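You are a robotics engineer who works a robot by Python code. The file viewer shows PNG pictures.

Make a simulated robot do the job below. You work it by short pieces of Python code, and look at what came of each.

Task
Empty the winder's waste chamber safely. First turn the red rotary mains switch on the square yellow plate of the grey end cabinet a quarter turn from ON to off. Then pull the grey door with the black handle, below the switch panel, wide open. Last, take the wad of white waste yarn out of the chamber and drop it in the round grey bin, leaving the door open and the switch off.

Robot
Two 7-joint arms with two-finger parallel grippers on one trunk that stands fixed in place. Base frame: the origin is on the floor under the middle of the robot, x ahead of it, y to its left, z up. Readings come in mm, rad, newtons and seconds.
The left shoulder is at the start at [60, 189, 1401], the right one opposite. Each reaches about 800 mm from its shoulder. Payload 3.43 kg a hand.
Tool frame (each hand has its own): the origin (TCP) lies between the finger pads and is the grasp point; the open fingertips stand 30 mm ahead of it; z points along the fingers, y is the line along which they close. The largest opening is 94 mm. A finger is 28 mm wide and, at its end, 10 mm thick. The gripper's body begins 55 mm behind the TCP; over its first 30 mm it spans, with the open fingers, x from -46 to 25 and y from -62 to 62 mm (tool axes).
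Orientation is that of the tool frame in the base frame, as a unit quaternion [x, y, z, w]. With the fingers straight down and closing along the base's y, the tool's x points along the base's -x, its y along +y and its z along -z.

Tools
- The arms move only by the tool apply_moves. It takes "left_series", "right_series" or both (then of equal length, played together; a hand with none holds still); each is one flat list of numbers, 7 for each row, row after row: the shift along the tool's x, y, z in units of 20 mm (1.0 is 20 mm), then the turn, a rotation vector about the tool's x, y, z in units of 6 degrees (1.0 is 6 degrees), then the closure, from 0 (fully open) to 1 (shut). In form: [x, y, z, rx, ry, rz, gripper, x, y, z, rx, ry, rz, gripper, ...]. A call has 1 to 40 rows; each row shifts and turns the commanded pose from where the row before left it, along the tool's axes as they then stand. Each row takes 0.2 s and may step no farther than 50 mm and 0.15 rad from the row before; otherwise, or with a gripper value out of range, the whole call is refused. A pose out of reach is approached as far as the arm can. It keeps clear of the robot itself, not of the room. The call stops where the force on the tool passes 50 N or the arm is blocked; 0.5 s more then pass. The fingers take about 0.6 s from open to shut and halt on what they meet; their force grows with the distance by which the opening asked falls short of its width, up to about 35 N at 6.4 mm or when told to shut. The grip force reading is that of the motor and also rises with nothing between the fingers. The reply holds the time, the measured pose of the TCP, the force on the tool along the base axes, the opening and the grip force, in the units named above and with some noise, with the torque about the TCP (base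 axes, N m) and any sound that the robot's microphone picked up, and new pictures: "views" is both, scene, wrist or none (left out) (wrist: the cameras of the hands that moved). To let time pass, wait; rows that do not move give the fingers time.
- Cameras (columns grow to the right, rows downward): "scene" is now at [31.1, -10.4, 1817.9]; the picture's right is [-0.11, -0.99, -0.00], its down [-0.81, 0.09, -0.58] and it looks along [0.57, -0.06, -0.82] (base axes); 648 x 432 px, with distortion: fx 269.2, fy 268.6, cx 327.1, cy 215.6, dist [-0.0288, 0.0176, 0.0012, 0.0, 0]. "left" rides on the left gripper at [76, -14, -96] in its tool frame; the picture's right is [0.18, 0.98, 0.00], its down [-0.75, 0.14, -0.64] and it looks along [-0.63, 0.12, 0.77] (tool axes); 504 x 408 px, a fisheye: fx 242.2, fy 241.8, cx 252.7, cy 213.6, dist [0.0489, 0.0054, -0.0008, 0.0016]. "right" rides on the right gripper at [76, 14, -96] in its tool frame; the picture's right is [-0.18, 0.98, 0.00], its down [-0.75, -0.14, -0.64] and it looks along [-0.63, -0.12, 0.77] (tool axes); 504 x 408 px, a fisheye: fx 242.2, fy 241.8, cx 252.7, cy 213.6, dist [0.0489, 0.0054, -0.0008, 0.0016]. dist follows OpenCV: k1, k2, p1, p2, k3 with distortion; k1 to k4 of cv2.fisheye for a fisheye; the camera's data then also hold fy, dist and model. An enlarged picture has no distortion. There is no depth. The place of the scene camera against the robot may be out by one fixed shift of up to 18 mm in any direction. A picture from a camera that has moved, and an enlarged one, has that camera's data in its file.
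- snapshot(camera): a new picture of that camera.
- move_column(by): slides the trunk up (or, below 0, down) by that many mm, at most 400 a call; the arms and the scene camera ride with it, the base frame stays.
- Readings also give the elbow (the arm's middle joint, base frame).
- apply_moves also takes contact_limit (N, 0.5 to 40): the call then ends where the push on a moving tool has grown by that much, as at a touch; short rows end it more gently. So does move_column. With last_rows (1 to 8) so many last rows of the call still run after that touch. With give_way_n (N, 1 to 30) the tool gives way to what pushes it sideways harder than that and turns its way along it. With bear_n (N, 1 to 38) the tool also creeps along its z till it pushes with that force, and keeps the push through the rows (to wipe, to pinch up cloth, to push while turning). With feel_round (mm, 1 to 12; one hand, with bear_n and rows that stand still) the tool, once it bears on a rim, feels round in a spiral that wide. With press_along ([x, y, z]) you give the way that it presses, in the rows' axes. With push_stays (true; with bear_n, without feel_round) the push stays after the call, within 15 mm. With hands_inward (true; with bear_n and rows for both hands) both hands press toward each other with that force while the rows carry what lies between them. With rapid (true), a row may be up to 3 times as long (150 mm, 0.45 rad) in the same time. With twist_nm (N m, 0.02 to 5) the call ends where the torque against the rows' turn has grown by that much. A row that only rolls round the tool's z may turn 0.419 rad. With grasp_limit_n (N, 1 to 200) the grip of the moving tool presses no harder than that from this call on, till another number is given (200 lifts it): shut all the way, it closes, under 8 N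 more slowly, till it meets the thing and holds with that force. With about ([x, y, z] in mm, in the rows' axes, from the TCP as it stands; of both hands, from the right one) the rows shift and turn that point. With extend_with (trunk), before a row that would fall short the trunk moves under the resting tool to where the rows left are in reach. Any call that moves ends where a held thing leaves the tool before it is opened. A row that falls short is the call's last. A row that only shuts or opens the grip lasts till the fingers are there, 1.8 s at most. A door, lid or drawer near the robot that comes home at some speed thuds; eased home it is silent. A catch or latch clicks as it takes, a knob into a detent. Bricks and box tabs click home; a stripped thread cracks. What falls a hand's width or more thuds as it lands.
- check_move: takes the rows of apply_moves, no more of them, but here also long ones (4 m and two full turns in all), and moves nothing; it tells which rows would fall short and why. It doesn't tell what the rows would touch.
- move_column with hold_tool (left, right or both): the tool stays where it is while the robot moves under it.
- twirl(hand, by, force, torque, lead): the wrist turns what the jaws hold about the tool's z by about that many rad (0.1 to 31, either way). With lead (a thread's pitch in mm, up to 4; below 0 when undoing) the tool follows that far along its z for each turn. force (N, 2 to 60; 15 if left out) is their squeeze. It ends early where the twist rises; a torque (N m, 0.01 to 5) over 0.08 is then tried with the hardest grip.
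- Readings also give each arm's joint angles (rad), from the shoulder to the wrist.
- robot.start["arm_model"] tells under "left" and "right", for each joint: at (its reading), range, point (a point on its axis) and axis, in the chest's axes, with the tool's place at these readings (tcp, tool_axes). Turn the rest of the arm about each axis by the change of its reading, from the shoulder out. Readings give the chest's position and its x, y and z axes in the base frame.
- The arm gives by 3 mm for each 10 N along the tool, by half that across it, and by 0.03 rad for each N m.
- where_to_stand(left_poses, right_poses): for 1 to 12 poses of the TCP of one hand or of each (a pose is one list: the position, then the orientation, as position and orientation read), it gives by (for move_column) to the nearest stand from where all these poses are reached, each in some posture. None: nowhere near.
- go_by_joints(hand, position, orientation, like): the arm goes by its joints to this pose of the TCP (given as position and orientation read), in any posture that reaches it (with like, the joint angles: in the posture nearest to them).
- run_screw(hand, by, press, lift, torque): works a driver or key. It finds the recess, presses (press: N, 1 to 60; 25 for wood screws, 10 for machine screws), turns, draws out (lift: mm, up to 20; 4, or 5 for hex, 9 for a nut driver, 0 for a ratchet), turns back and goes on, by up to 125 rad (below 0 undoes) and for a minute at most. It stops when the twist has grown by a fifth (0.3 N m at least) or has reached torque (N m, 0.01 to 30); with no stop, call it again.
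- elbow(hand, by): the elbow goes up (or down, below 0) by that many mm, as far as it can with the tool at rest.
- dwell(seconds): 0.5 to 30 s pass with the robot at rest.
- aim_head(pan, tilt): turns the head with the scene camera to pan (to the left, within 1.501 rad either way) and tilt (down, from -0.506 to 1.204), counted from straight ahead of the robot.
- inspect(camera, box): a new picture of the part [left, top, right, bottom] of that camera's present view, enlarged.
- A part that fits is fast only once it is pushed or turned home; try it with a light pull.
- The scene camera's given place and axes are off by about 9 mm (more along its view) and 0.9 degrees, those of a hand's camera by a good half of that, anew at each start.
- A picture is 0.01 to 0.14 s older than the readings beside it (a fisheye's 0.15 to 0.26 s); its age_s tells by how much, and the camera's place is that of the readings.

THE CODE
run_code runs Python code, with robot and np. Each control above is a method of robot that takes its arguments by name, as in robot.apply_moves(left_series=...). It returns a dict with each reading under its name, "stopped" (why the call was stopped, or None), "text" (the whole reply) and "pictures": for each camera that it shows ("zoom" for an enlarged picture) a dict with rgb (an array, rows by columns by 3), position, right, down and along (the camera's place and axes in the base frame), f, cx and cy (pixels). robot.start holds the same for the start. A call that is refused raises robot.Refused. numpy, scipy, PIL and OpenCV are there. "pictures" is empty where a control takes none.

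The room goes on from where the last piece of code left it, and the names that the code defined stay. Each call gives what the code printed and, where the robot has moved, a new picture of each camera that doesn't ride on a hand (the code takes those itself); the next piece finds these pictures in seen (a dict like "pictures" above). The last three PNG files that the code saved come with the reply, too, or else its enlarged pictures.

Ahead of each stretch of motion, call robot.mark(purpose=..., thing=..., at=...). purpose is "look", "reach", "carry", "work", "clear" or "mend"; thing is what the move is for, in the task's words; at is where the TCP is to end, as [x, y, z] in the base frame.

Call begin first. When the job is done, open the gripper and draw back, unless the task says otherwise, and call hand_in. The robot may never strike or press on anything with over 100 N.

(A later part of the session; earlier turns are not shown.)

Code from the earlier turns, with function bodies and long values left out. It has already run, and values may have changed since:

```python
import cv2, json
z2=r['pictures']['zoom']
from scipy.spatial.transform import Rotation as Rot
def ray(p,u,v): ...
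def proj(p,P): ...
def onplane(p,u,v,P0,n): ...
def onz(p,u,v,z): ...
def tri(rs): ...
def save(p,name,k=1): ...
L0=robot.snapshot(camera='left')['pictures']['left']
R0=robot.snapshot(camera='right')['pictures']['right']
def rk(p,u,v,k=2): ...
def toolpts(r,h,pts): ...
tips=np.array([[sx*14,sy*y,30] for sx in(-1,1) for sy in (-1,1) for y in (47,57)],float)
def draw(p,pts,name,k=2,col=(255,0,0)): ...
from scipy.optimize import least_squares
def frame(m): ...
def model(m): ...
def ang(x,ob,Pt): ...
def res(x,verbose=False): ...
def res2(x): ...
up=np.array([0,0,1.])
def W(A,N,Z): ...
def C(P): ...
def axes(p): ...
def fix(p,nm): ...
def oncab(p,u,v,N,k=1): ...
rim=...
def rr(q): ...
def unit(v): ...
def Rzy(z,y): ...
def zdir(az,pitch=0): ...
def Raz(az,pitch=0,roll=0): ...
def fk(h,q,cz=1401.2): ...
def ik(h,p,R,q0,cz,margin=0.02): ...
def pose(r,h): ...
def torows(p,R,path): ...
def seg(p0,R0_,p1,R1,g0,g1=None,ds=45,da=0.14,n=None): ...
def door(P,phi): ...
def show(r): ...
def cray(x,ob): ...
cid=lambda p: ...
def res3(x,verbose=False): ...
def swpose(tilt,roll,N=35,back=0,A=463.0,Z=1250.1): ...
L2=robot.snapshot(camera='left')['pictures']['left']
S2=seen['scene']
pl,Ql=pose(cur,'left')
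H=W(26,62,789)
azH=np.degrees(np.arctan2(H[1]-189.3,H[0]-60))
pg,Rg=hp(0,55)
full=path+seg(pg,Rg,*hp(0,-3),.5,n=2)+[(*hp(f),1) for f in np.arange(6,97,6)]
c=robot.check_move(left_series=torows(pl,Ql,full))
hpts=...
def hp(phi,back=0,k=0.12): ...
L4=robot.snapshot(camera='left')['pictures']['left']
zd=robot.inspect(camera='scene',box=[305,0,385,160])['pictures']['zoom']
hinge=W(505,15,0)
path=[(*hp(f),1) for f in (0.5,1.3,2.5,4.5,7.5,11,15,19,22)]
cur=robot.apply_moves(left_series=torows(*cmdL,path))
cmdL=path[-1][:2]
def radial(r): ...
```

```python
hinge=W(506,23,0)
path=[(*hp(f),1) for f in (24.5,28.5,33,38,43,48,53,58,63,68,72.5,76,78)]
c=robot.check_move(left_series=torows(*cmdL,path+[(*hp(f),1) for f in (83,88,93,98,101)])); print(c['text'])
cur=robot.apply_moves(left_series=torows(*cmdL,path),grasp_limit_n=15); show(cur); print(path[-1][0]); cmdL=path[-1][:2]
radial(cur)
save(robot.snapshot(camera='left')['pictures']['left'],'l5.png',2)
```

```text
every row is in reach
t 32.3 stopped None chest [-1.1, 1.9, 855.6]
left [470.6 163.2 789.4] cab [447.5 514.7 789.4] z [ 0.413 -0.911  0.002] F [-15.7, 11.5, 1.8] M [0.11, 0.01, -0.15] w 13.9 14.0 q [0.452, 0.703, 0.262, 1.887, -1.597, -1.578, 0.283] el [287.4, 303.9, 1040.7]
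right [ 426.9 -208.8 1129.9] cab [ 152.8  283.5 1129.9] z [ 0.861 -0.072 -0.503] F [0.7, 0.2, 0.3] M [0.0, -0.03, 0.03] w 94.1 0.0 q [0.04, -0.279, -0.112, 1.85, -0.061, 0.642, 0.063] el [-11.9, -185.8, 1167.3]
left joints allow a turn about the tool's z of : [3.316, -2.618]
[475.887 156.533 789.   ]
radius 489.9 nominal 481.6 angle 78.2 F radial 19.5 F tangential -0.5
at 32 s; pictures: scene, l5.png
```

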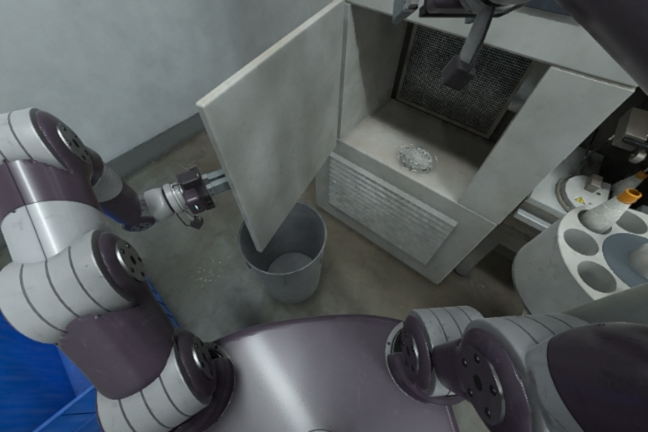

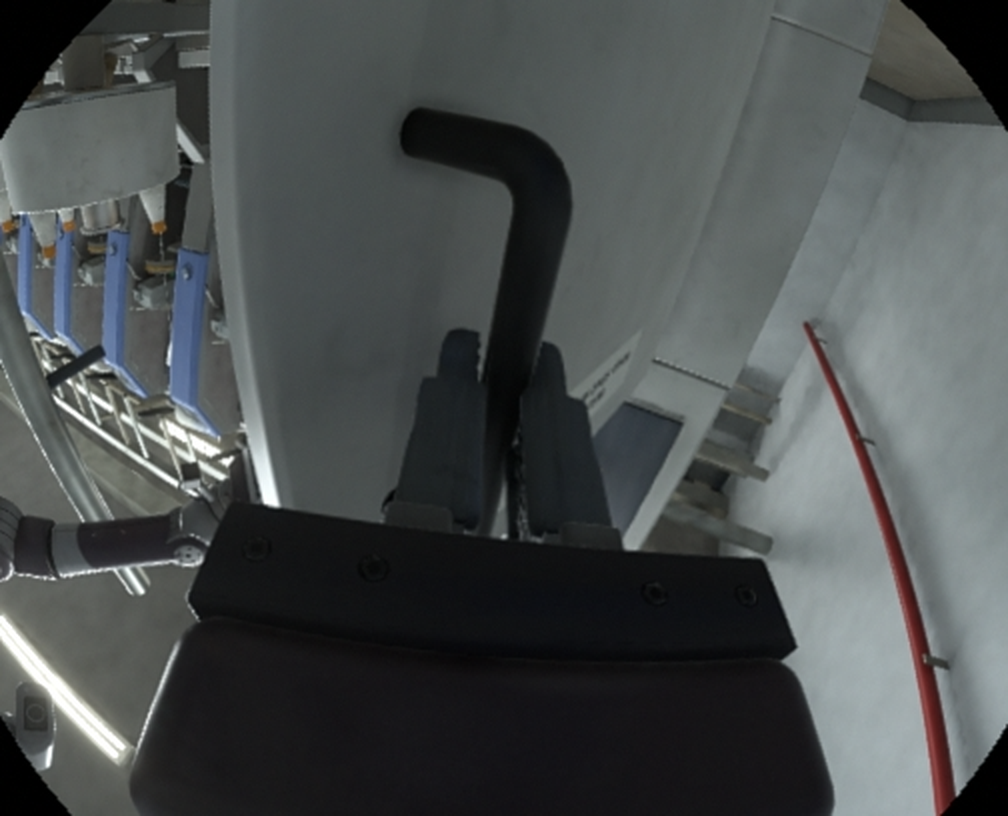

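```python
def hp2(phi,dr,back=0):
    p,R=hp(phi,back); u=door(H,phi)-hinge; u[2]=0; return p+unit(u)*dr,R
path=[(*hp2(80,6),1),(*hp2(83.5,8),1),(*hp2(86.5,8.5),1),(*hp2(88,8.5),1)]
cur=robot.apply_moves(left_series=torows(*cmdL,path)); radial(cur); cmdL=path[-1][:2]
if cur['stopped'] is None and np.linalg.norm(cur['left_ft_force'])<12:
    path=[(*hp2(f,9),1) for f in (90,92,94,96,98,100)]
    cur=robot.apply_moves(left_series=torows(*cmdL,path),contact_limit=10); radial(cur); cmdL=path[-1][:2]
show(cur)
save(robot.snapshot(camera='left')['pictures']['left'],'l5.png',2)
w1=robot.inspect(camera='scene',box=[330,10,560,230])['pictures']['zoom']; save(w1,'w1.png',2)
w2=robot.inspect(camera='scene',box=[385,135,450,180])['pictures']['zoom']; save(w2,'w2.png',2)
```

```text
radius 491.2 nominal 481.6 angle 88.1 F radial 1.2 F tangential -0.6
radius 492.2 nominal 481.6 angle 100.2 F radial 4.5 F tangential 0.9
t 38.0 stopped None chest [0.5, 1.0, 855.5]
left [610.  288.7 788.5] cab [634.7 504.3 788.5] z [ 0.373 -0.928  0.002] F [-1.5, 4.3, 0.1] M [0.05, -0.17, -0.14] w 13.8 14.0 q [0.55, 1.288, -0.059, 0.967, -1.669, -1.707, 0.929] el [328.4, 354.8, 920.3]
right [ 430.9 -208.6 1131.2] cab [ 155.7  280.8 1131.2] z [ 0.861 -0.072 -0.503] F [0.5, 0.3, 0.0] M [-0.02, 0.0, -0.03] w 94.1 0.1 q [0.04, -0.279, -0.112, 1.85, -0.059, 0.641, 0.061] el [-11.9, -185.8, 1167.3]
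left joints allow a turn about the tool's z of : [4.014, -1.92]
at 38 s; pictures: scene, l5.png, w1.png, w2.png
```

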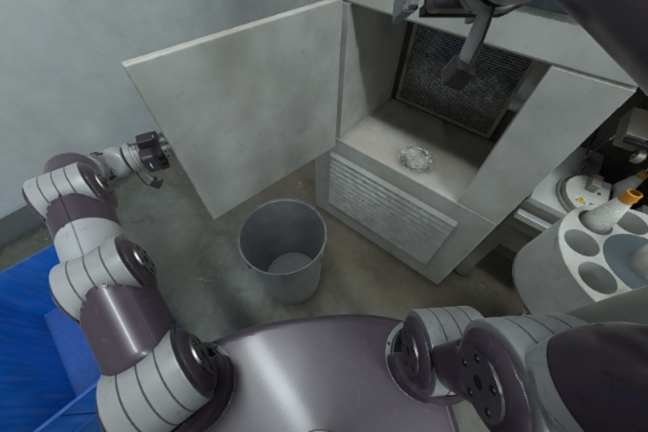

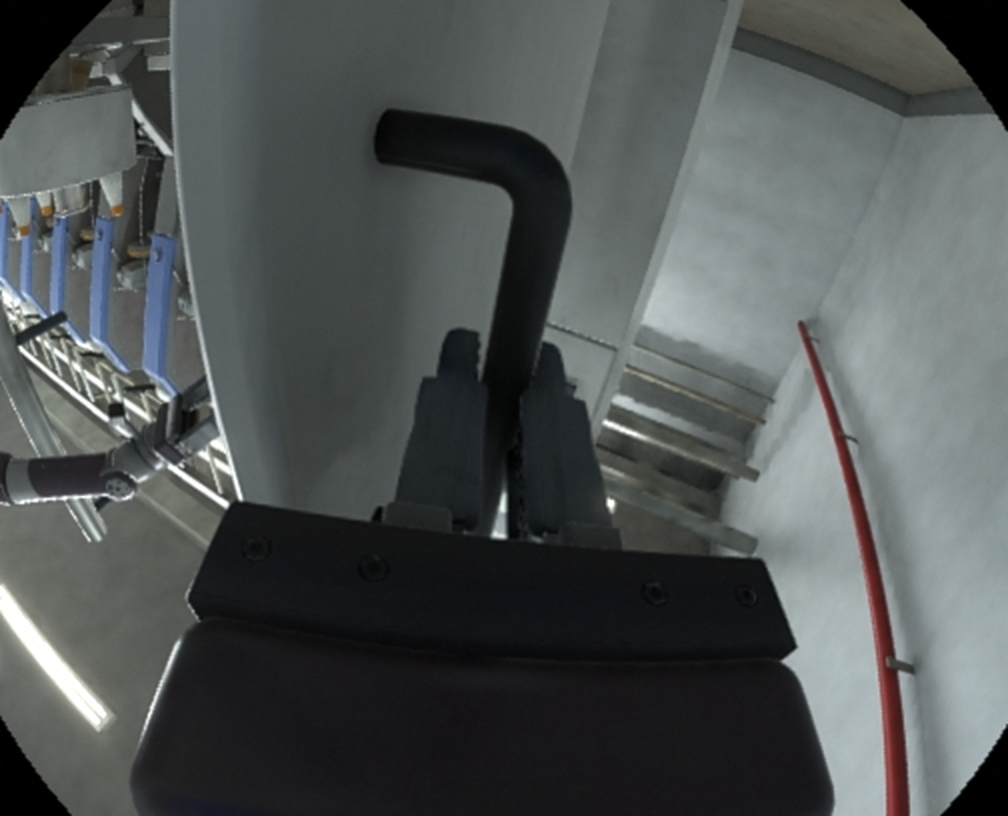

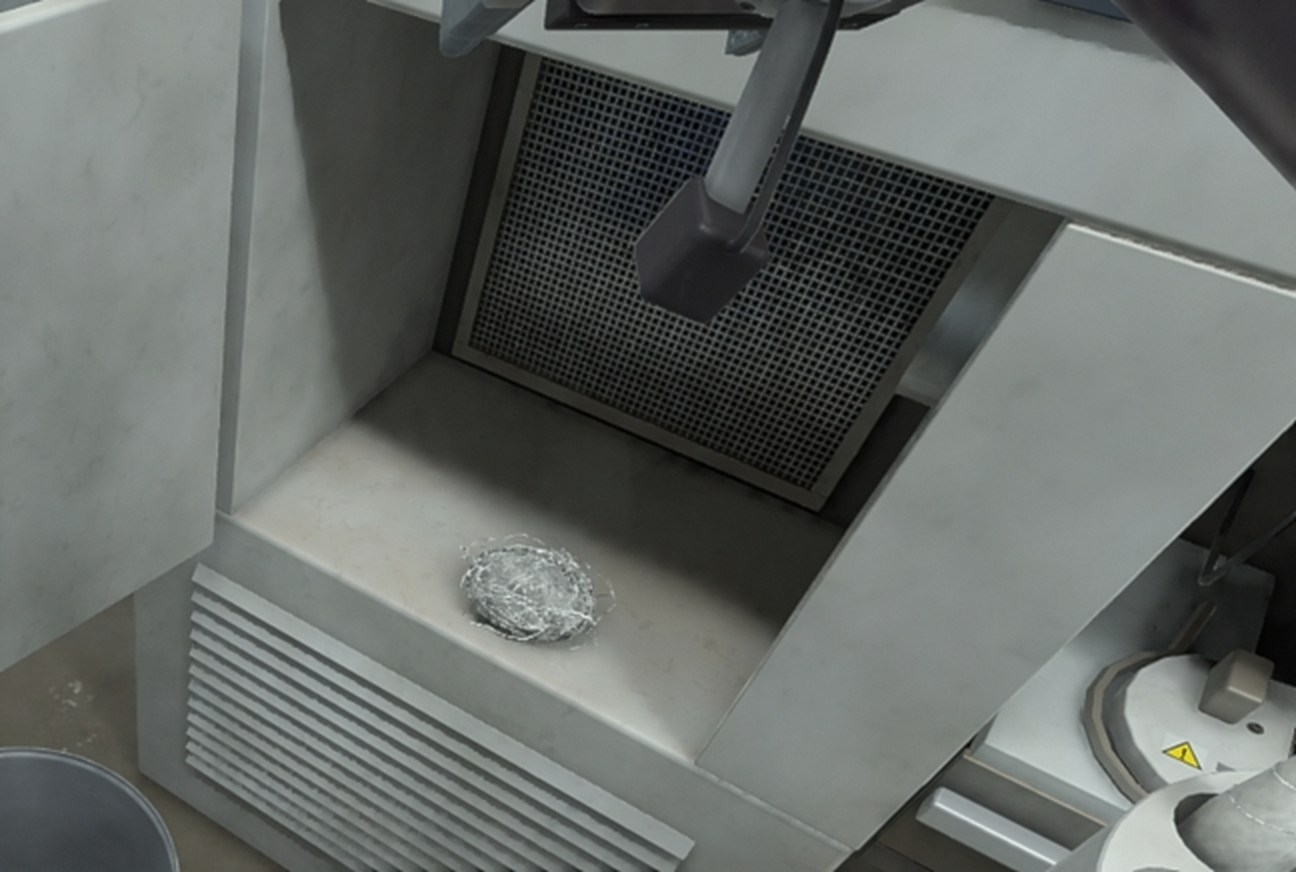

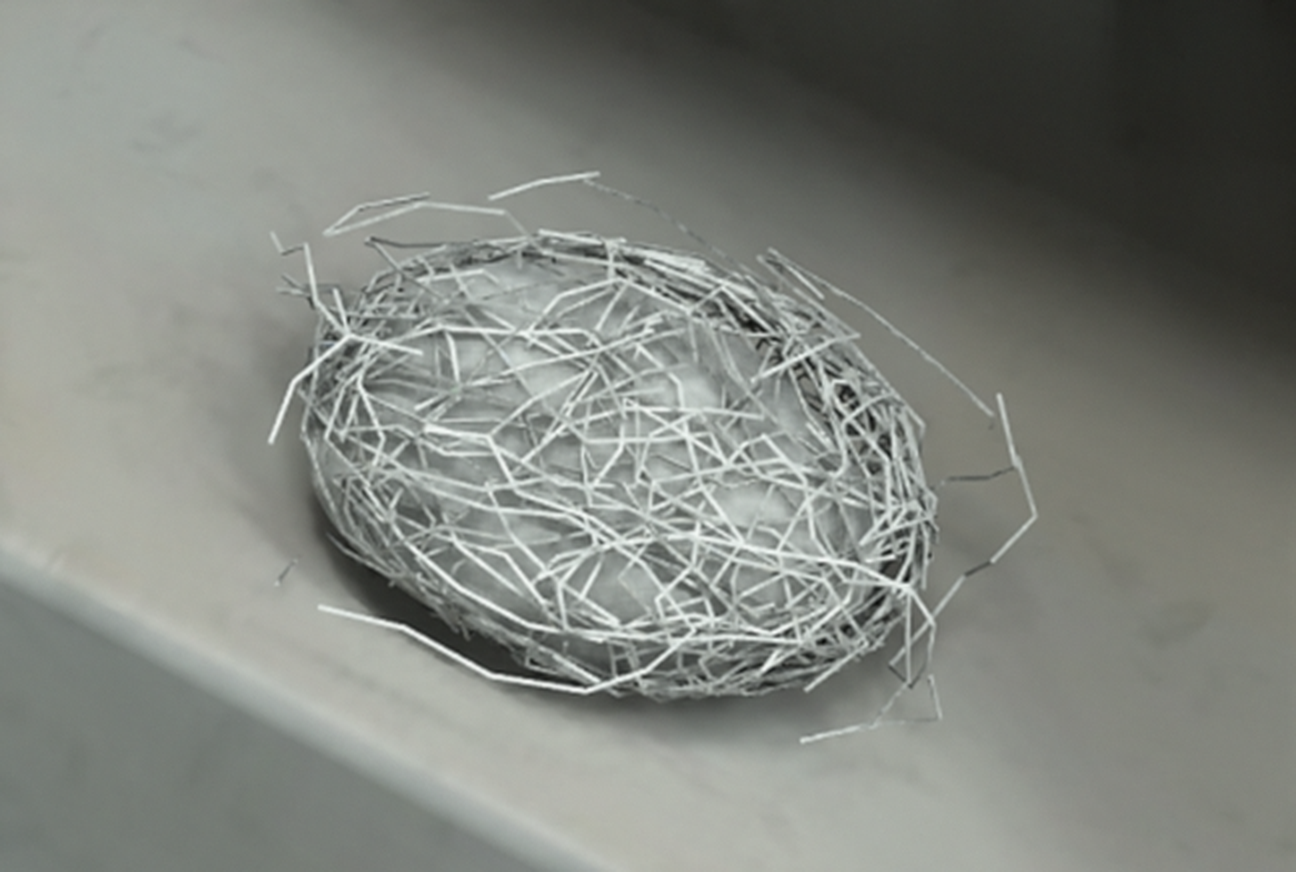

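```python
w1f,w2f=fix(w1,'scene'),fix(w2,'scene')
print('floor corners',oncab(w1f,231,516,2,2),oncab(w1f,694,763,2,2),'top',oncab(w1f,1066,220,2,2))
print('back',C(onz(w1f,433/2,351/2,546)),C(onz(w1f,843/2,528/2,546)))
outl=[(305,400),(320,330),(380,270),(460,245),(560,235),(680,255),(800,305),(880,380),(925,470),(932,545),(900,625),(820,678),(700,696),(580,680),(470,632),(380,570),(325,500)]
for zc in (565,572,580):
    pts=np.array([onz(w2f,(u+.5)/2-.5,(v+.5)/2-.5,zc)[:2] for u,v in outl],np.float32)
    e=cv2.fitEllipse(pts); print(zc,e,C([*e[0],zc]))
def ellres(q,c,views,fl=546):
    A=Rot.from_rotvec([0,0,q[4]]).as_matrix()@np.diag([q[2],q[3],c]); Ai=np.linalg.inv(A); out=[]
    for p,ol in views:
        for u,v in ol:
            o,d=rk(p,u,v); o=Ai@(o-[q[0],q[1],fl+c]); d=unit(Ai@d); out.append((np.linalg.norm(np.cross(o,d))-1)*40)
    return out
for c_ in (18,22,26,30,34):
    r=least_squares(ellres,[700,-420,55,38,.8],args=(c_,[(w2f,outl)])); print(c_,r.x.round(2),np.degrees(r.x[4]).round(0),np.std(r.fun).round(2))
S3=fix(seen['scene'],'scene')
rim['s3']=(S3,[(2*u+.5,2*v+.5) for u,v in [(283,200),(327,235),(239,240),(281,275),(252,211),(315,209)]])
rim['l2']=(fix(L2,'left'),[(581,315),(455,428),(440,203),(345,250),(545,395),(545,240),(380,405)])
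for k_ in ('s','l','r'): rim[k_]=(fix({'s':z2,'l':L0,'r':R0}[k_],{'s':'scene','l':'left','r':'right'}[k_]),rim[k_][1])
b=least_squares(rr,[500,100,350,150]); print('bin',b.x,np.round(b.fun))
R5=robot.snapshot(camera='right')['pictures']['right']; save(R5,'r5.png',2)
```

```text
floor corners [492.527   2.    550.946] [ -4.296   2.    550.663] top [  -2.164    2.    1000.186]
back [ 488.243 -393.523  546.   ] [  -1.634 -393.248  546.   ]
565 ((717.916259765625, -431.9037780761719), (120.07209014892578, 127.71455383300781), 99.30640411376953) [199.605 -80.193 565.   ]
572 ((710.8991088867188, -427.6275634765625), (118.85980224609375, 126.42514038085938), 99.30647277832031) [197.692 -72.201 572.   ]
580 ((702.8795166015625, -422.740478515625), (117.474365234375, 124.95145416259766), 99.30655670166016) [195.507 -63.067 580.   ]
18 [ 718.45 -432.22   62.66   57.65    0.57] 33.0 0.44
22 [ 714.2  -429.64   62.04   55.59    0.69] 40.0 0.44
26 [ 709.91 -427.02   61.5    52.94    0.78] 45.0 0.44
30 [ 705.56 -424.37   61.01   49.63    0.84] 48.0 0.44
34 [ 701.16 -421.69   60.56   45.56    0.88] 50.0 0.43
bin [534.035  79.484 409.104 159.001] [ 4.  1. -4. -3. -1. 10. -1. -1. -0.  2. -3.  4. -3. -1.  4. -4. -1.  0.
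 -3. -2. -2.  2. -2. -1.  4.  2.  3. -1. -2. -0. -0.  1. -2.]
at 38 s; pictures: r5.png
```

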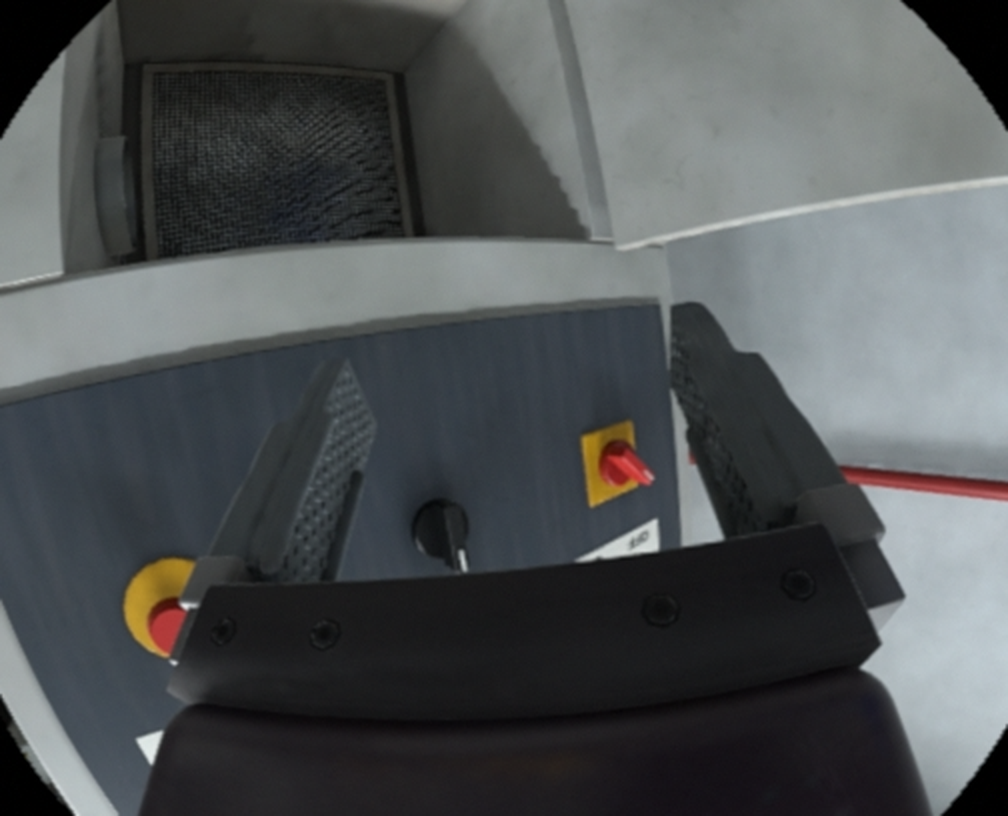

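```python
print('wall',C(onz(S3,20,232,0)),C(onz(fix(S2,'scene'),290,79,0)))
pL,QL=cmdL; zL=QL.apply([0,0,1]); yL=QL.apply([0,1,0])
lp=[(pL,QL,.69),(pL,QL,.69),(pL-zL*15,QL,.69),(pL-zL*45,QL,.69),(pL-zL*80+yL*3,Raz(-65),.65),(pL-zL*112-yL*8,Raz(-60),.6)]
endL=(np.array([450,440,820.]),Raz(-35))
lp+=seg(*lp[-1][:2],*endL,.6,0,n=6)
p0,Q0=pose(cur,'right')
view=(np.array([600,-365,830.]),Raz(5,50,0))
rp=[(p0,Q0,0)]*2
for t in (.04,.13,.25,.37,.49,.61,.73,.85,.95,1):
    rp.append((p0+(view[0]-p0)*np.array([t**1.15,t**1.15,t]),Raz(-5+10*t,30+20*t),0))
print(len(lp),len(rp))
rws=np.array(torows(p0,Q0,rp)).reshape(-1,7); print(np.linalg.norm(rws[:,:3],axis=1)*20)
print([C(toolp[0]+toolp[1].apply([0,-57,30]))[1:].round(0) for toolp in rp])
c=robot.check_move(left_series=torows(pL,QL,lp),right_series=torows(p0,Q0,rp)); print(c['text'])
for th,pi_,ro in ((20,50,0),(15,50,-15),(10,50,-25),(20,45,-10),(25,45,0)):
    R=Raz(th,pi_,ro); p=np.array([695,-417,585.])-R.apply([0,0,8]); y=R.apply([0,1,0])
    w=p-R.apply([0,0,205])
    print(th,pi_,ro,'y az',np.degrees(np.arctan2(y[1],y[0])).round(0),'y el',np.degrees(np.arcsin(y[2])).round(0),'wrist',C(w).round(0),[ (cz,)+tuple(np.round(v,2) for v in ik('right',p,R,[.5,1.3,.1,.4,-.8,.8,.5],cz)) for cz in (765,810)])
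```

```text
wall [1731.458 1139.58     0.   ] [1685.54 -915.01    0.  ]
12 12
[ 0.     0.    13.322 31.665 43.791 44.903 45.718 46.373 46.926 47.409
 39.837 20.022]
[array([ 224., 1117.]), array([ 224., 1117.]), array([ 219., 1104.]), array([ 202., 1076.]), array([ 178., 1039.]), array([ 151., 1002.]), array([123., 964.]), array([ 94., 927.]), array([ 64., 890.]), array([ 34., 853.]), array([  8., 822.]), array([ -5., 807.])]
every row is in reach
20 50 0 y az 110.0 y el -0.0 wrist [ 70.   5. 748.] [(765, array([ 0.5 ,  1.22,  0.42,  0.17,  0.64,  0.94, -1.13]), np.float64(0.0), np.float64(0.0)), (810, array([ 0.5 ,  1.37,  0.38,  0.05,  0.64,  0.93, -1.13]), np.float64(0.0), np.float64(0.0))]
15 50 -15 y az 117.0 y el -10.0 wrist [ 76.  15. 748.] [(765, array([ 0.48,  1.15,  0.58,  0.05,  0.59,  0.9 , -1.27]), np.float64(0.0), np.float64(0.0)), (810, array([ 0.48,  1.26,  0.53,  0.05,  0.62,  0.84, -1.32]), np.float64(0.0), np.float64(0.0))]
10 50 -25 y az 120.0 y el -16.0 wrist [ 82.  25. 748.] [(765, array([ 0.47,  1.07,  0.68,  0.05,  0.55,  0.82, -1.35]), np.float64(0.0), np.float64(0.0)), (810, array([ 0.47,  1.18,  0.64,  0.05,  0.59,  0.76, -1.41]), np.float64(0.0), np.float64(0.0))]
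20 45 -10 y az 117.0 y el -7.0 wrist [ 58.  11. 736.] [(765, array([ 0.52,  1.17,  0.58,  0.05,  0.75,  0.91, -1.38]), np.float64(0.0), np.float64(0.0)), (810, array([ 0.52,  1.3 ,  0.52,  0.05,  0.78,  0.87, -1.44]), np.float64(0.0), np.float64(0.0))]
25 45 0 y az 115.0 y el 0.0 wrist [ 53.  -1. 736.] [(765, array([ 0.53,  1.25,  0.33,  0.29,  0.8 ,  0.94, -1.35]), np.float64(0.0), np.float64(0.0)), (810, array([ 0.53,  1.4 ,  0.31,  0.16,  0.8 ,  0.94, -1.35]), np.float64(0.0), np.float64(0.0))]
at 38 s; pictures: scene
```

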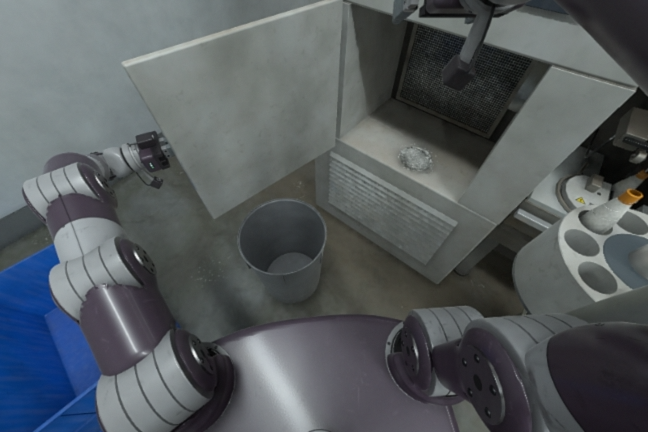

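```python
view=(np.array([605,-372,805.]),Raz(7,50,-5))
rp=[(p0,Q0,0)]
for t in (.03,.10,.20,.31,.42,.53,.64,.75,.86,.95,1):
    rp.append((p0+(view[0]-p0)*np.array([t**1.15,t**1.15,t]),Raz(-5+12*t,30+20*t,-5*t),0))
c=robot.check_move(left_series=torows(pL,QL,lp),right_series=torows(p0,Q0,rp)); print(c['text'])
if 'every row' in c['text']:
    robot.mark(purpose='clear',thing='black handle of the grey door',at=[float(v) for v in endL[0]])
    cur=robot.apply_moves(left_series=torows(pL,QL,lp),right_series=torows(p0,Q0,rp)); show(cur)
    def zoomat(cam,Pt,half):
        p=robot.snapshot(camera=cam)['pictures'][cam]; u,v=proj(fix(p,cam),Pt)[0]; hh,ww=p['rgb'].shape[:2]
        box=[int(max(0,u-half)),int(max(0,v-half)),int(min(ww,u+half)),int(min(hh,v+half))]
        return fix(robot.inspect(camera=cam,box=box)['pictures']['zoom'],cam)
    v1=zoomat('right',[695,-417,585],65); save(v1,'v1.png',2)
    if cur['stopped'] is None:
        robot.mark(purpose='reach',thing='wad of white waste yarn',at=[690,-418,590])
        cur=robot.move_column(by=-70); show(cur)
        v2=zoomat('right',[695,-417,585],75); save(v2,'v2.png',2)
        v3=zoomat('scene',[695,-417,585],26); save(v3,'v3.png',2)
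```

```text
every row is in reach
t 42.2 stopped None chest [2.5, 0.4, 858.8]
left [448.9 439.3 821.3] cab [628.  724.7 821.3] z [ 0.819 -0.574 -0.   ] F [-0.5, 0.1, 0.1] M [0.0, -0.03, -0.01] w 93.7 0.1 q [1.033, 0.749, 0.229, 1.618, -1.634, -1.609, 0.548] el [193.7, 412.5, 1035.3]
right [ 601.9 -373.4  803. ] cab [159.3  43.3 803. ] z [ 0.638  0.079 -0.766] F [1.0, -0.8, 0.5] M [0.0, 0.0, 0.01] w 94.1 0.1 q [0.457, 0.578, 0.136, 1.475, 0.85, 0.49, -1.335] el [253.6, -283.4, 1092.0]
left joints allow a turn about the tool's z of : [3.665, -2.443]
right joints allow a turn about the tool's z of : [4.363, -1.745]
t 43.7 stopped None chest [0.9, -0.2, 789.6]
left [448.8 440.1 751.1] cab [628.5 725.3 751.1] z [ 0.818 -0.575 -0.001] F [-0.1, -0.5, 0.6] M [-0.01, -0.02, 0.0] w 93.7 0.1 q [1.031, 0.754, 0.22, 1.625, -1.634, -1.609, 0.546] el [193.8, 409.8, 965.8]
right [ 601.7 -372.8  732.8] cab [159.6  43.9 732.8] z [ 0.638  0.079 -0.766] F [-0.3, 0.0, 0.0] M [0.03, 0.03, 0.0] w 94.1 0.1 q [0.456, 0.572, 0.147, 1.473, 0.85, 0.489, -1.333] el [253.4, -284.6, 1020.7]
at 44 s; pictures: scene, v1.png, v2.png, v3.png
```

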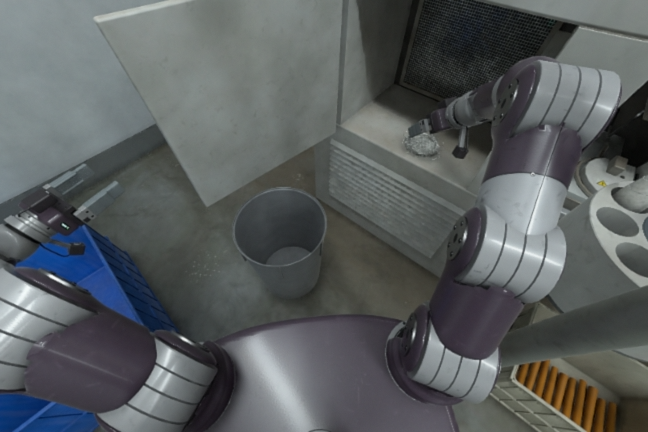

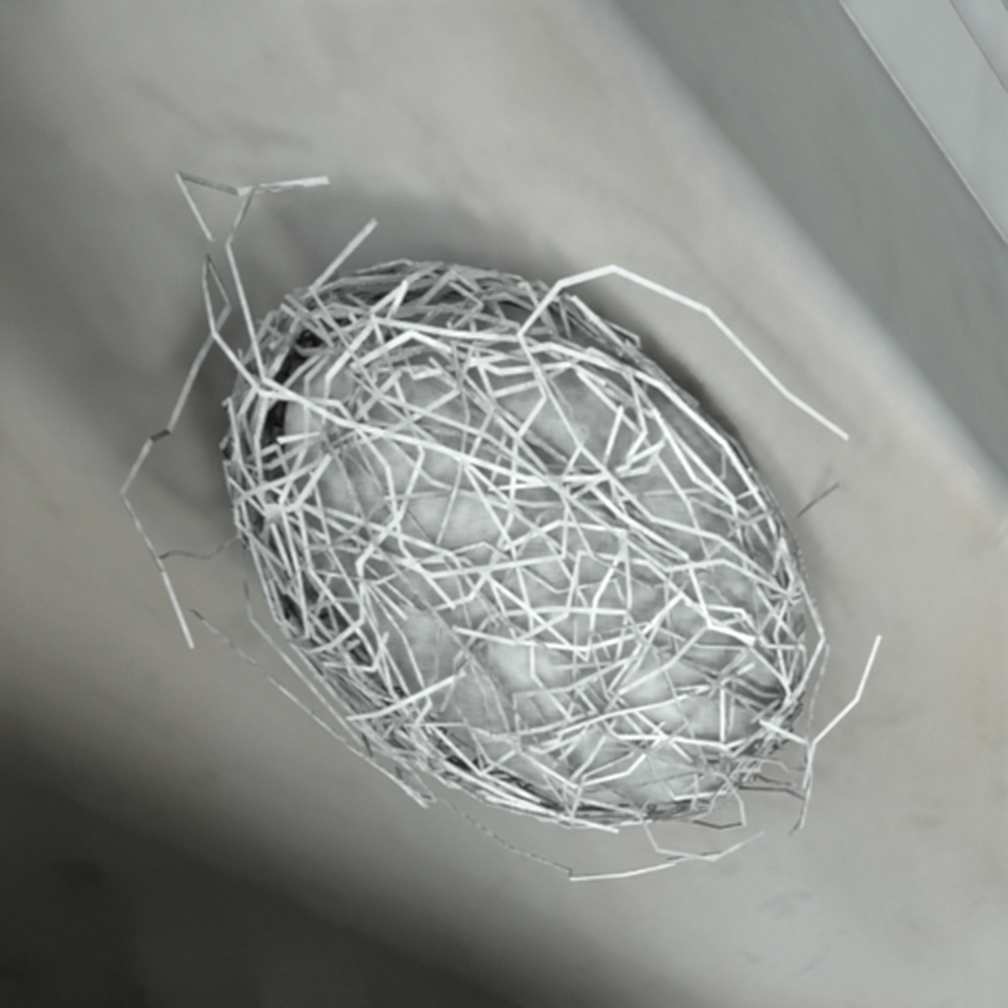

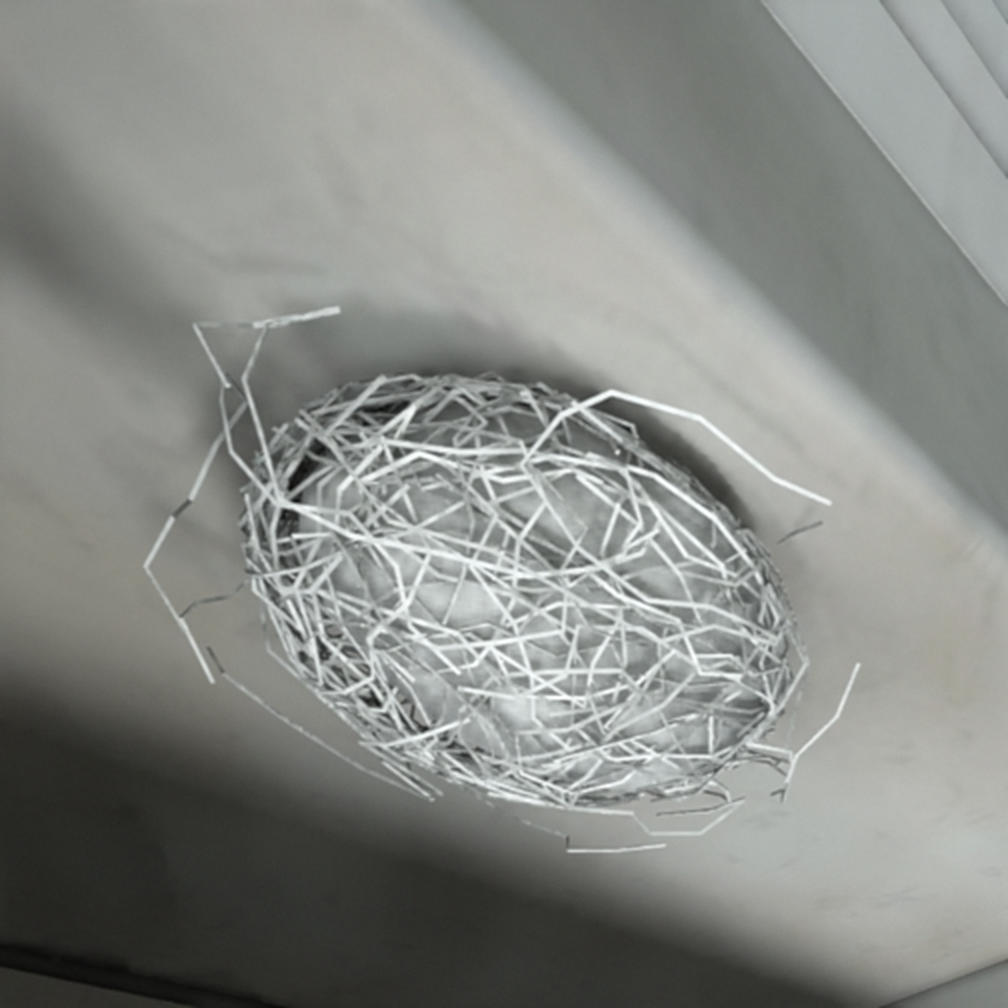

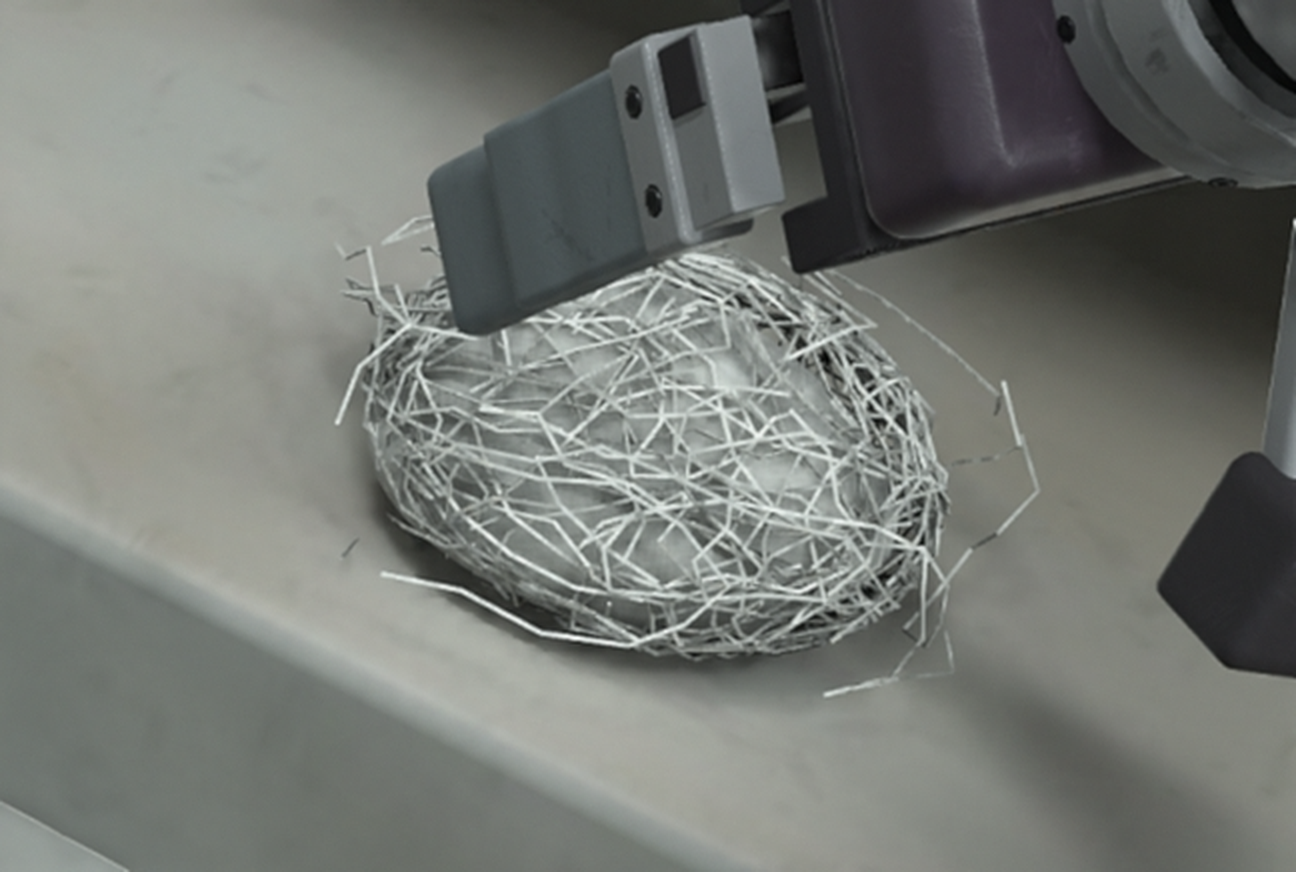

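```python
o1=[(224,440),(245,350),(300,292),(400,263),(500,272),(590,308),(680,385),(750,470),(800,560),(818,650),(785,745),(700,808),(600,826),(500,805),(400,745),(300,650),(245,545)]
o2=[(243,540),(262,455),(320,400),(400,376),(500,378),(600,408),(690,475),(765,560),(800,650),(770,730),(690,790),(590,805),(480,792),(380,745),(300,680),(262,610)]
def ellres2(q,views):
    A=Rot.from_rotvec([0,0,q[6]]).as_matrix()@np.diag(q[3:6]); Ai=np.linalg.inv(A); out=[]
    for p,ol in views:
        for u,v in ol:
            o,d=rk(p,u,v); o=Ai@(o-q[:3]); d=unit(Ai@d); out.append((np.linalg.norm(np.cross(o,d))-1)*40)
    return out
for vs in ([(v1,o1),(v2,o2)],[(v1,o1),(v2,o2),(w2f,outl)]):
    r=least_squares(ellres2,[700,-420,580,55,40,30,.8],args=(vs,)); print(r.x.round(1),np.degrees(r.x[6]).round(0),np.std(r.fun).round(2),C(r.x[:3]))
for nm,ob in {'thread end':[(v1,847,437),(v2,830,503),(w2f,319,607)],'thread2':[(v1,327,181),(v2,339,310),(w2f,802,741)],'knot R':[(v1,263,386),(v2,282,502),(w2f,908,586)],'knot L':[(v1,812,745),(v2,795,755),(w2f,349,336)],'t3':[(v1,123,492),(v2,146,567),(w2f,1036,517)],'t4':[(v1,350,718),(v2,392,745),(w2f,858,336)],'t5':[(v1,452,679),(v2,465,721),(w2f,752,381)]}.items():
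    print(nm,tri([rk(*o) for o in ob[:2]]),tri([rk(*o) for o in ob]))
print('sill',oncab(v1,800,270,2,2),oncab(v2,800,365,2,2),oncab(v3,350,665,2,2))
# inner solid core outline
i1=[(287,420),(320,365),(420,335),(560,350),(690,430),(770,560),(795,670),(750,760),(660,800),(560,790),(450,730),(370,630),(310,520)]
i2=[(300,520),(330,460),(430,415),(560,425),(690,500),(770,620),(750,725),(660,785),(560,785),(440,735),(360,650),(315,580)]
r=least_squares(ellres2,[700,-420,580,55,40,30,.8],args=([(v1,i1),(v2,i2)],)); print('core',r.x.round(1),np.degrees(r.x[6]))
```

```text
[ 711.5 -426.3  573.4   61.1   49.    33.     0.9] 52.0 0.69 [199.054 -71.649 573.4  ]
[ 709.4 -426.   573.6   60.7   46.6   35.1    0.9] 54.0 0.97 [197.841 -69.987 573.605]
thread end (array([ 688.222, -361.716,  564.384]), [0.4142156783068308, 0.4142156783067981]) (array([ 683.801, -362.198,  567.639]), [1.5528248233241102, 0.7287401752773068, 2.11042361328326])
thread2 (array([ 653.028, -449.369,  556.45 ]), [0.5912540015281772, 0.5912540015282062]) (array([ 652.931, -450.018,  554.977]), [1.419807029930063, 0.875225368936387, 2.0293595464411065])
knot R (array([ 661.369, -462.333,  587.213]), [0.25230969045691687, 0.25230969045712837]) (array([ 660.19 , -462.303,  587.159]), [1.1289276252641987, 0.7758553377202156, 1.8607718590108955])
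knot L (array([ 728.654, -370.394,  596.3  ]), [0.34733875397428915, 0.34733875397425257]) (array([ 721.61 , -370.567,  600.277]), [1.903914434782973, 0.6855095445736588, 2.3769548614888882])
t3 (array([ 684.453, -498.403,  579.931]), [0.6699807509262377, 0.6699807509263888]) (array([ 683.226, -498.199,  579.63 ]), [1.5387963606722643, 0.954233544024151, 2.172950010602595])
t4 (array([ 719.558, -465.771,  596.369]), [2.6676887835964083, 2.6676887835963816]) (array([ 706.625, -461.681,  605.683]), [3.2063465242575937, 3.148409100550981, 1.9000802987392924])
t5 (array([ 705.938, -443.036,  600.468]), [0.25960517062339794, 0.2596051706234326]) (array([ 701.177, -441.729,  602.633]), [1.909916364856144, 0.9694086231697793, 2.817227936514226])
sill [205.144   2.    559.843] [207.562   2.    555.391] [221.806   2.    548.427]
core [ 714.8 -422.1  569.8   54.2   38.3   32.7    0.9] 50.4863435285761
at 44 s; pictures: none, as the robot has not moved
```

```python
wc=np.array([708.5,-424.5,576.]); Aw=Rot.from_euler('z',52,degrees=True).as_matrix()@np.diag([52,38,28])
qn=np.array(cur['right_joint angles']); jamb=W(-3,2,0)
def evalg(th,pi_,ro,dz=16,dx=4):
    R=Raz(th,pi_,ro); p=wc-R.apply([dx,0,dz]); y=R.apply([0,1,0]); h=np.linalg.norm(Aw.T@y); sp=Aw@Aw.T@y/h
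    cs=[R.inv().apply(wc+sg*sp-p).round(0) for sg in (1,-1)]
    tipz=(p+R.apply(tips))[:,2].min(); cam=p+R.apply([76,14,-96]); w=p-R.apply([0,0,205])
    q,e,e2=ik('right',p,R,qn,789)
    print((th,pi_,ro),'width',round(2*h),'contacts',cs,'tipz',round(tipz),'cam',C(cam).round(0),'jamb',round(np.linalg.norm((w-jamb)[:2])),'ext',round(np.linalg.norm(w-[60,-189,789])),'q6',q[5].round(2),round(e,1))
    return p,R
for a in ((18,45,-10),(15,45,-10),(15,48,-15),(12,48,-15),(18,50,-10),(15,52,-15),(10,52,-20),(20,43,-5)): evalg(*a)
```

```text
(18, 45, -10) width 82 contacts [array([-7., 41., 23.]), array([ 15., -41.,   9.])] tipz 552 cam [ 82.  -7. 603.] jamb 65 ext 579 q6 0.74 0.0
(15, 45, -10) width 83 contacts [array([-7., 42., 23.]), array([ 15., -42.,   9.])] tipz 552 cam [ 86.  -1. 603.] jamb 69 ext 573 q6 0.67 0.0
(15, 48, -15) width 81 contacts [array([-7., 41., 21.]), array([ 15., -41.,  11.])] tipz 549 cam [ 84.  -8. 610.] jamb 76 ext 578 q6 0.71 0.0
(12, 48, -15) width 83 contacts [array([-8., 41., 21.]), array([ 16., -41.,  11.])] tipz 549 cam [ 87.  -2. 610.] jamb 81 ext 573 q6 0.64 0.0
(18, 50, -10) width 82 contacts [array([-7., 41., 22.]), array([ 15., -41.,  10.])] tipz 553 cam [ 85.  -9. 615.] jamb 78 ext 588 q6 0.82 0.0
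(15, 52, -15) width 81 contacts [array([-7., 41., 20.]), array([ 15., -41.,  12.])] tipz 550 cam [ 86.  -9. 619.] jamb 87 ext 586 q6 0.79 0.0
(10, 52, -20) width 81 contacts [array([-8., 41., 19.]), array([ 16., -41.,  13.])] tipz 547 cam [ 89.  -5. 620.] jamb 94 ext 579 q6 0.68 0.0
(20, 43, -5) width 83 contacts [array([-6., 42., 24.]), array([ 14., -42.,   8.])] tipz 556 cam [ 82.  -5. 599.] jamb 58 ext 580 q6 0.77 0.0
at 44 s; pictures: none, as the robot has not moved
```

```python
pG,RG=evalg(17,46,-9,17,1); zG=RG.apply([0,0,1])
p0,Q0=pose(cur,'right')
pre=pG-zG*62
path=seg(p0,Q0,pre,RG,0,n=4)
c=robot.check_move(right_series=torows(p0,Q0,path+seg(pre,RG,pG+zG*4,RG,0,n=3))); print(c['text'], 'wrist at pre',C(pre-zG*205))
if 'every row' in c['text']:
    robot.mark(purpose='reach',thing='wad of white waste yarn',at=[float(v) for v in pG])
    cur=robot.apply_moves(right_series=torows(p0,Q0,path)); show(cur); print(pre)
    R6=fix(robot.snapshot(camera='right')['pictures']['right'],'right')
    ring=[wc+Aw@[np.cos(a),np.sin(a),0] for a in np.linspace(0,6.28,24)]
    draw(R6,ring+[wc],'r6.png',2,(255,0,0))
    v4=zoomat('right',wc,100); save(v4,'v4.png',2)
    v5=zoomat('scene',wc+[-50,-30,80],70); save(v5,'v5.png',2)
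```

```text
(17, 46, -9) width 83 contacts [array([-10.,  41.,  24.]), array([ 12., -41.,  10.])] tipz 552 cam [ 82.  -3. 604.] jamb 66 ext 577 q6 0.72 0.0
every row is in reach wrist at pre [ 25.031  24.691 780.979]
t 45.1 stopped stopped in row 4 (right hand): the arm was blocked; the commanded pose is now the measured one chest [1.2, -0.4, 789.6]
left [449.1 439.7 750.9] cab [628.5 724.8 750.9] z [ 0.817 -0.577 -0.001] F [-0.3, -0.2, -0.2] M [0.0, -0.03, -0.03] w 93.7 0.0 q [1.031, 0.754, 0.22, 1.625, -1.634, -1.609, 0.546] el [193.8, 409.8, 965.8]
right [ 655.  -440.2  636. ] cab [149.4 -41.4 636. ] z [ 0.656  0.206 -0.726] F [-0.1, 0.1, 0.2] M [0.02, -0.02, 0.01] w 94.1 0.1 q [0.567, 1.049, 0.113, 0.969, 0.949, 0.705, -1.676] el [311.2, -347.3, 900.4]
right joints allow a turn about the tool's z of : [4.712, -1.396]
the right wrist leant on something, up to 13 N : 
stops so far : 1
stopped in row 4 (right hand) : the arm was blocked; the commanded pose is now the measured one
[ 656.654 -440.187  633.514]
at 45 s; pictures: scene, r6.png, v4.png, v5.png
```

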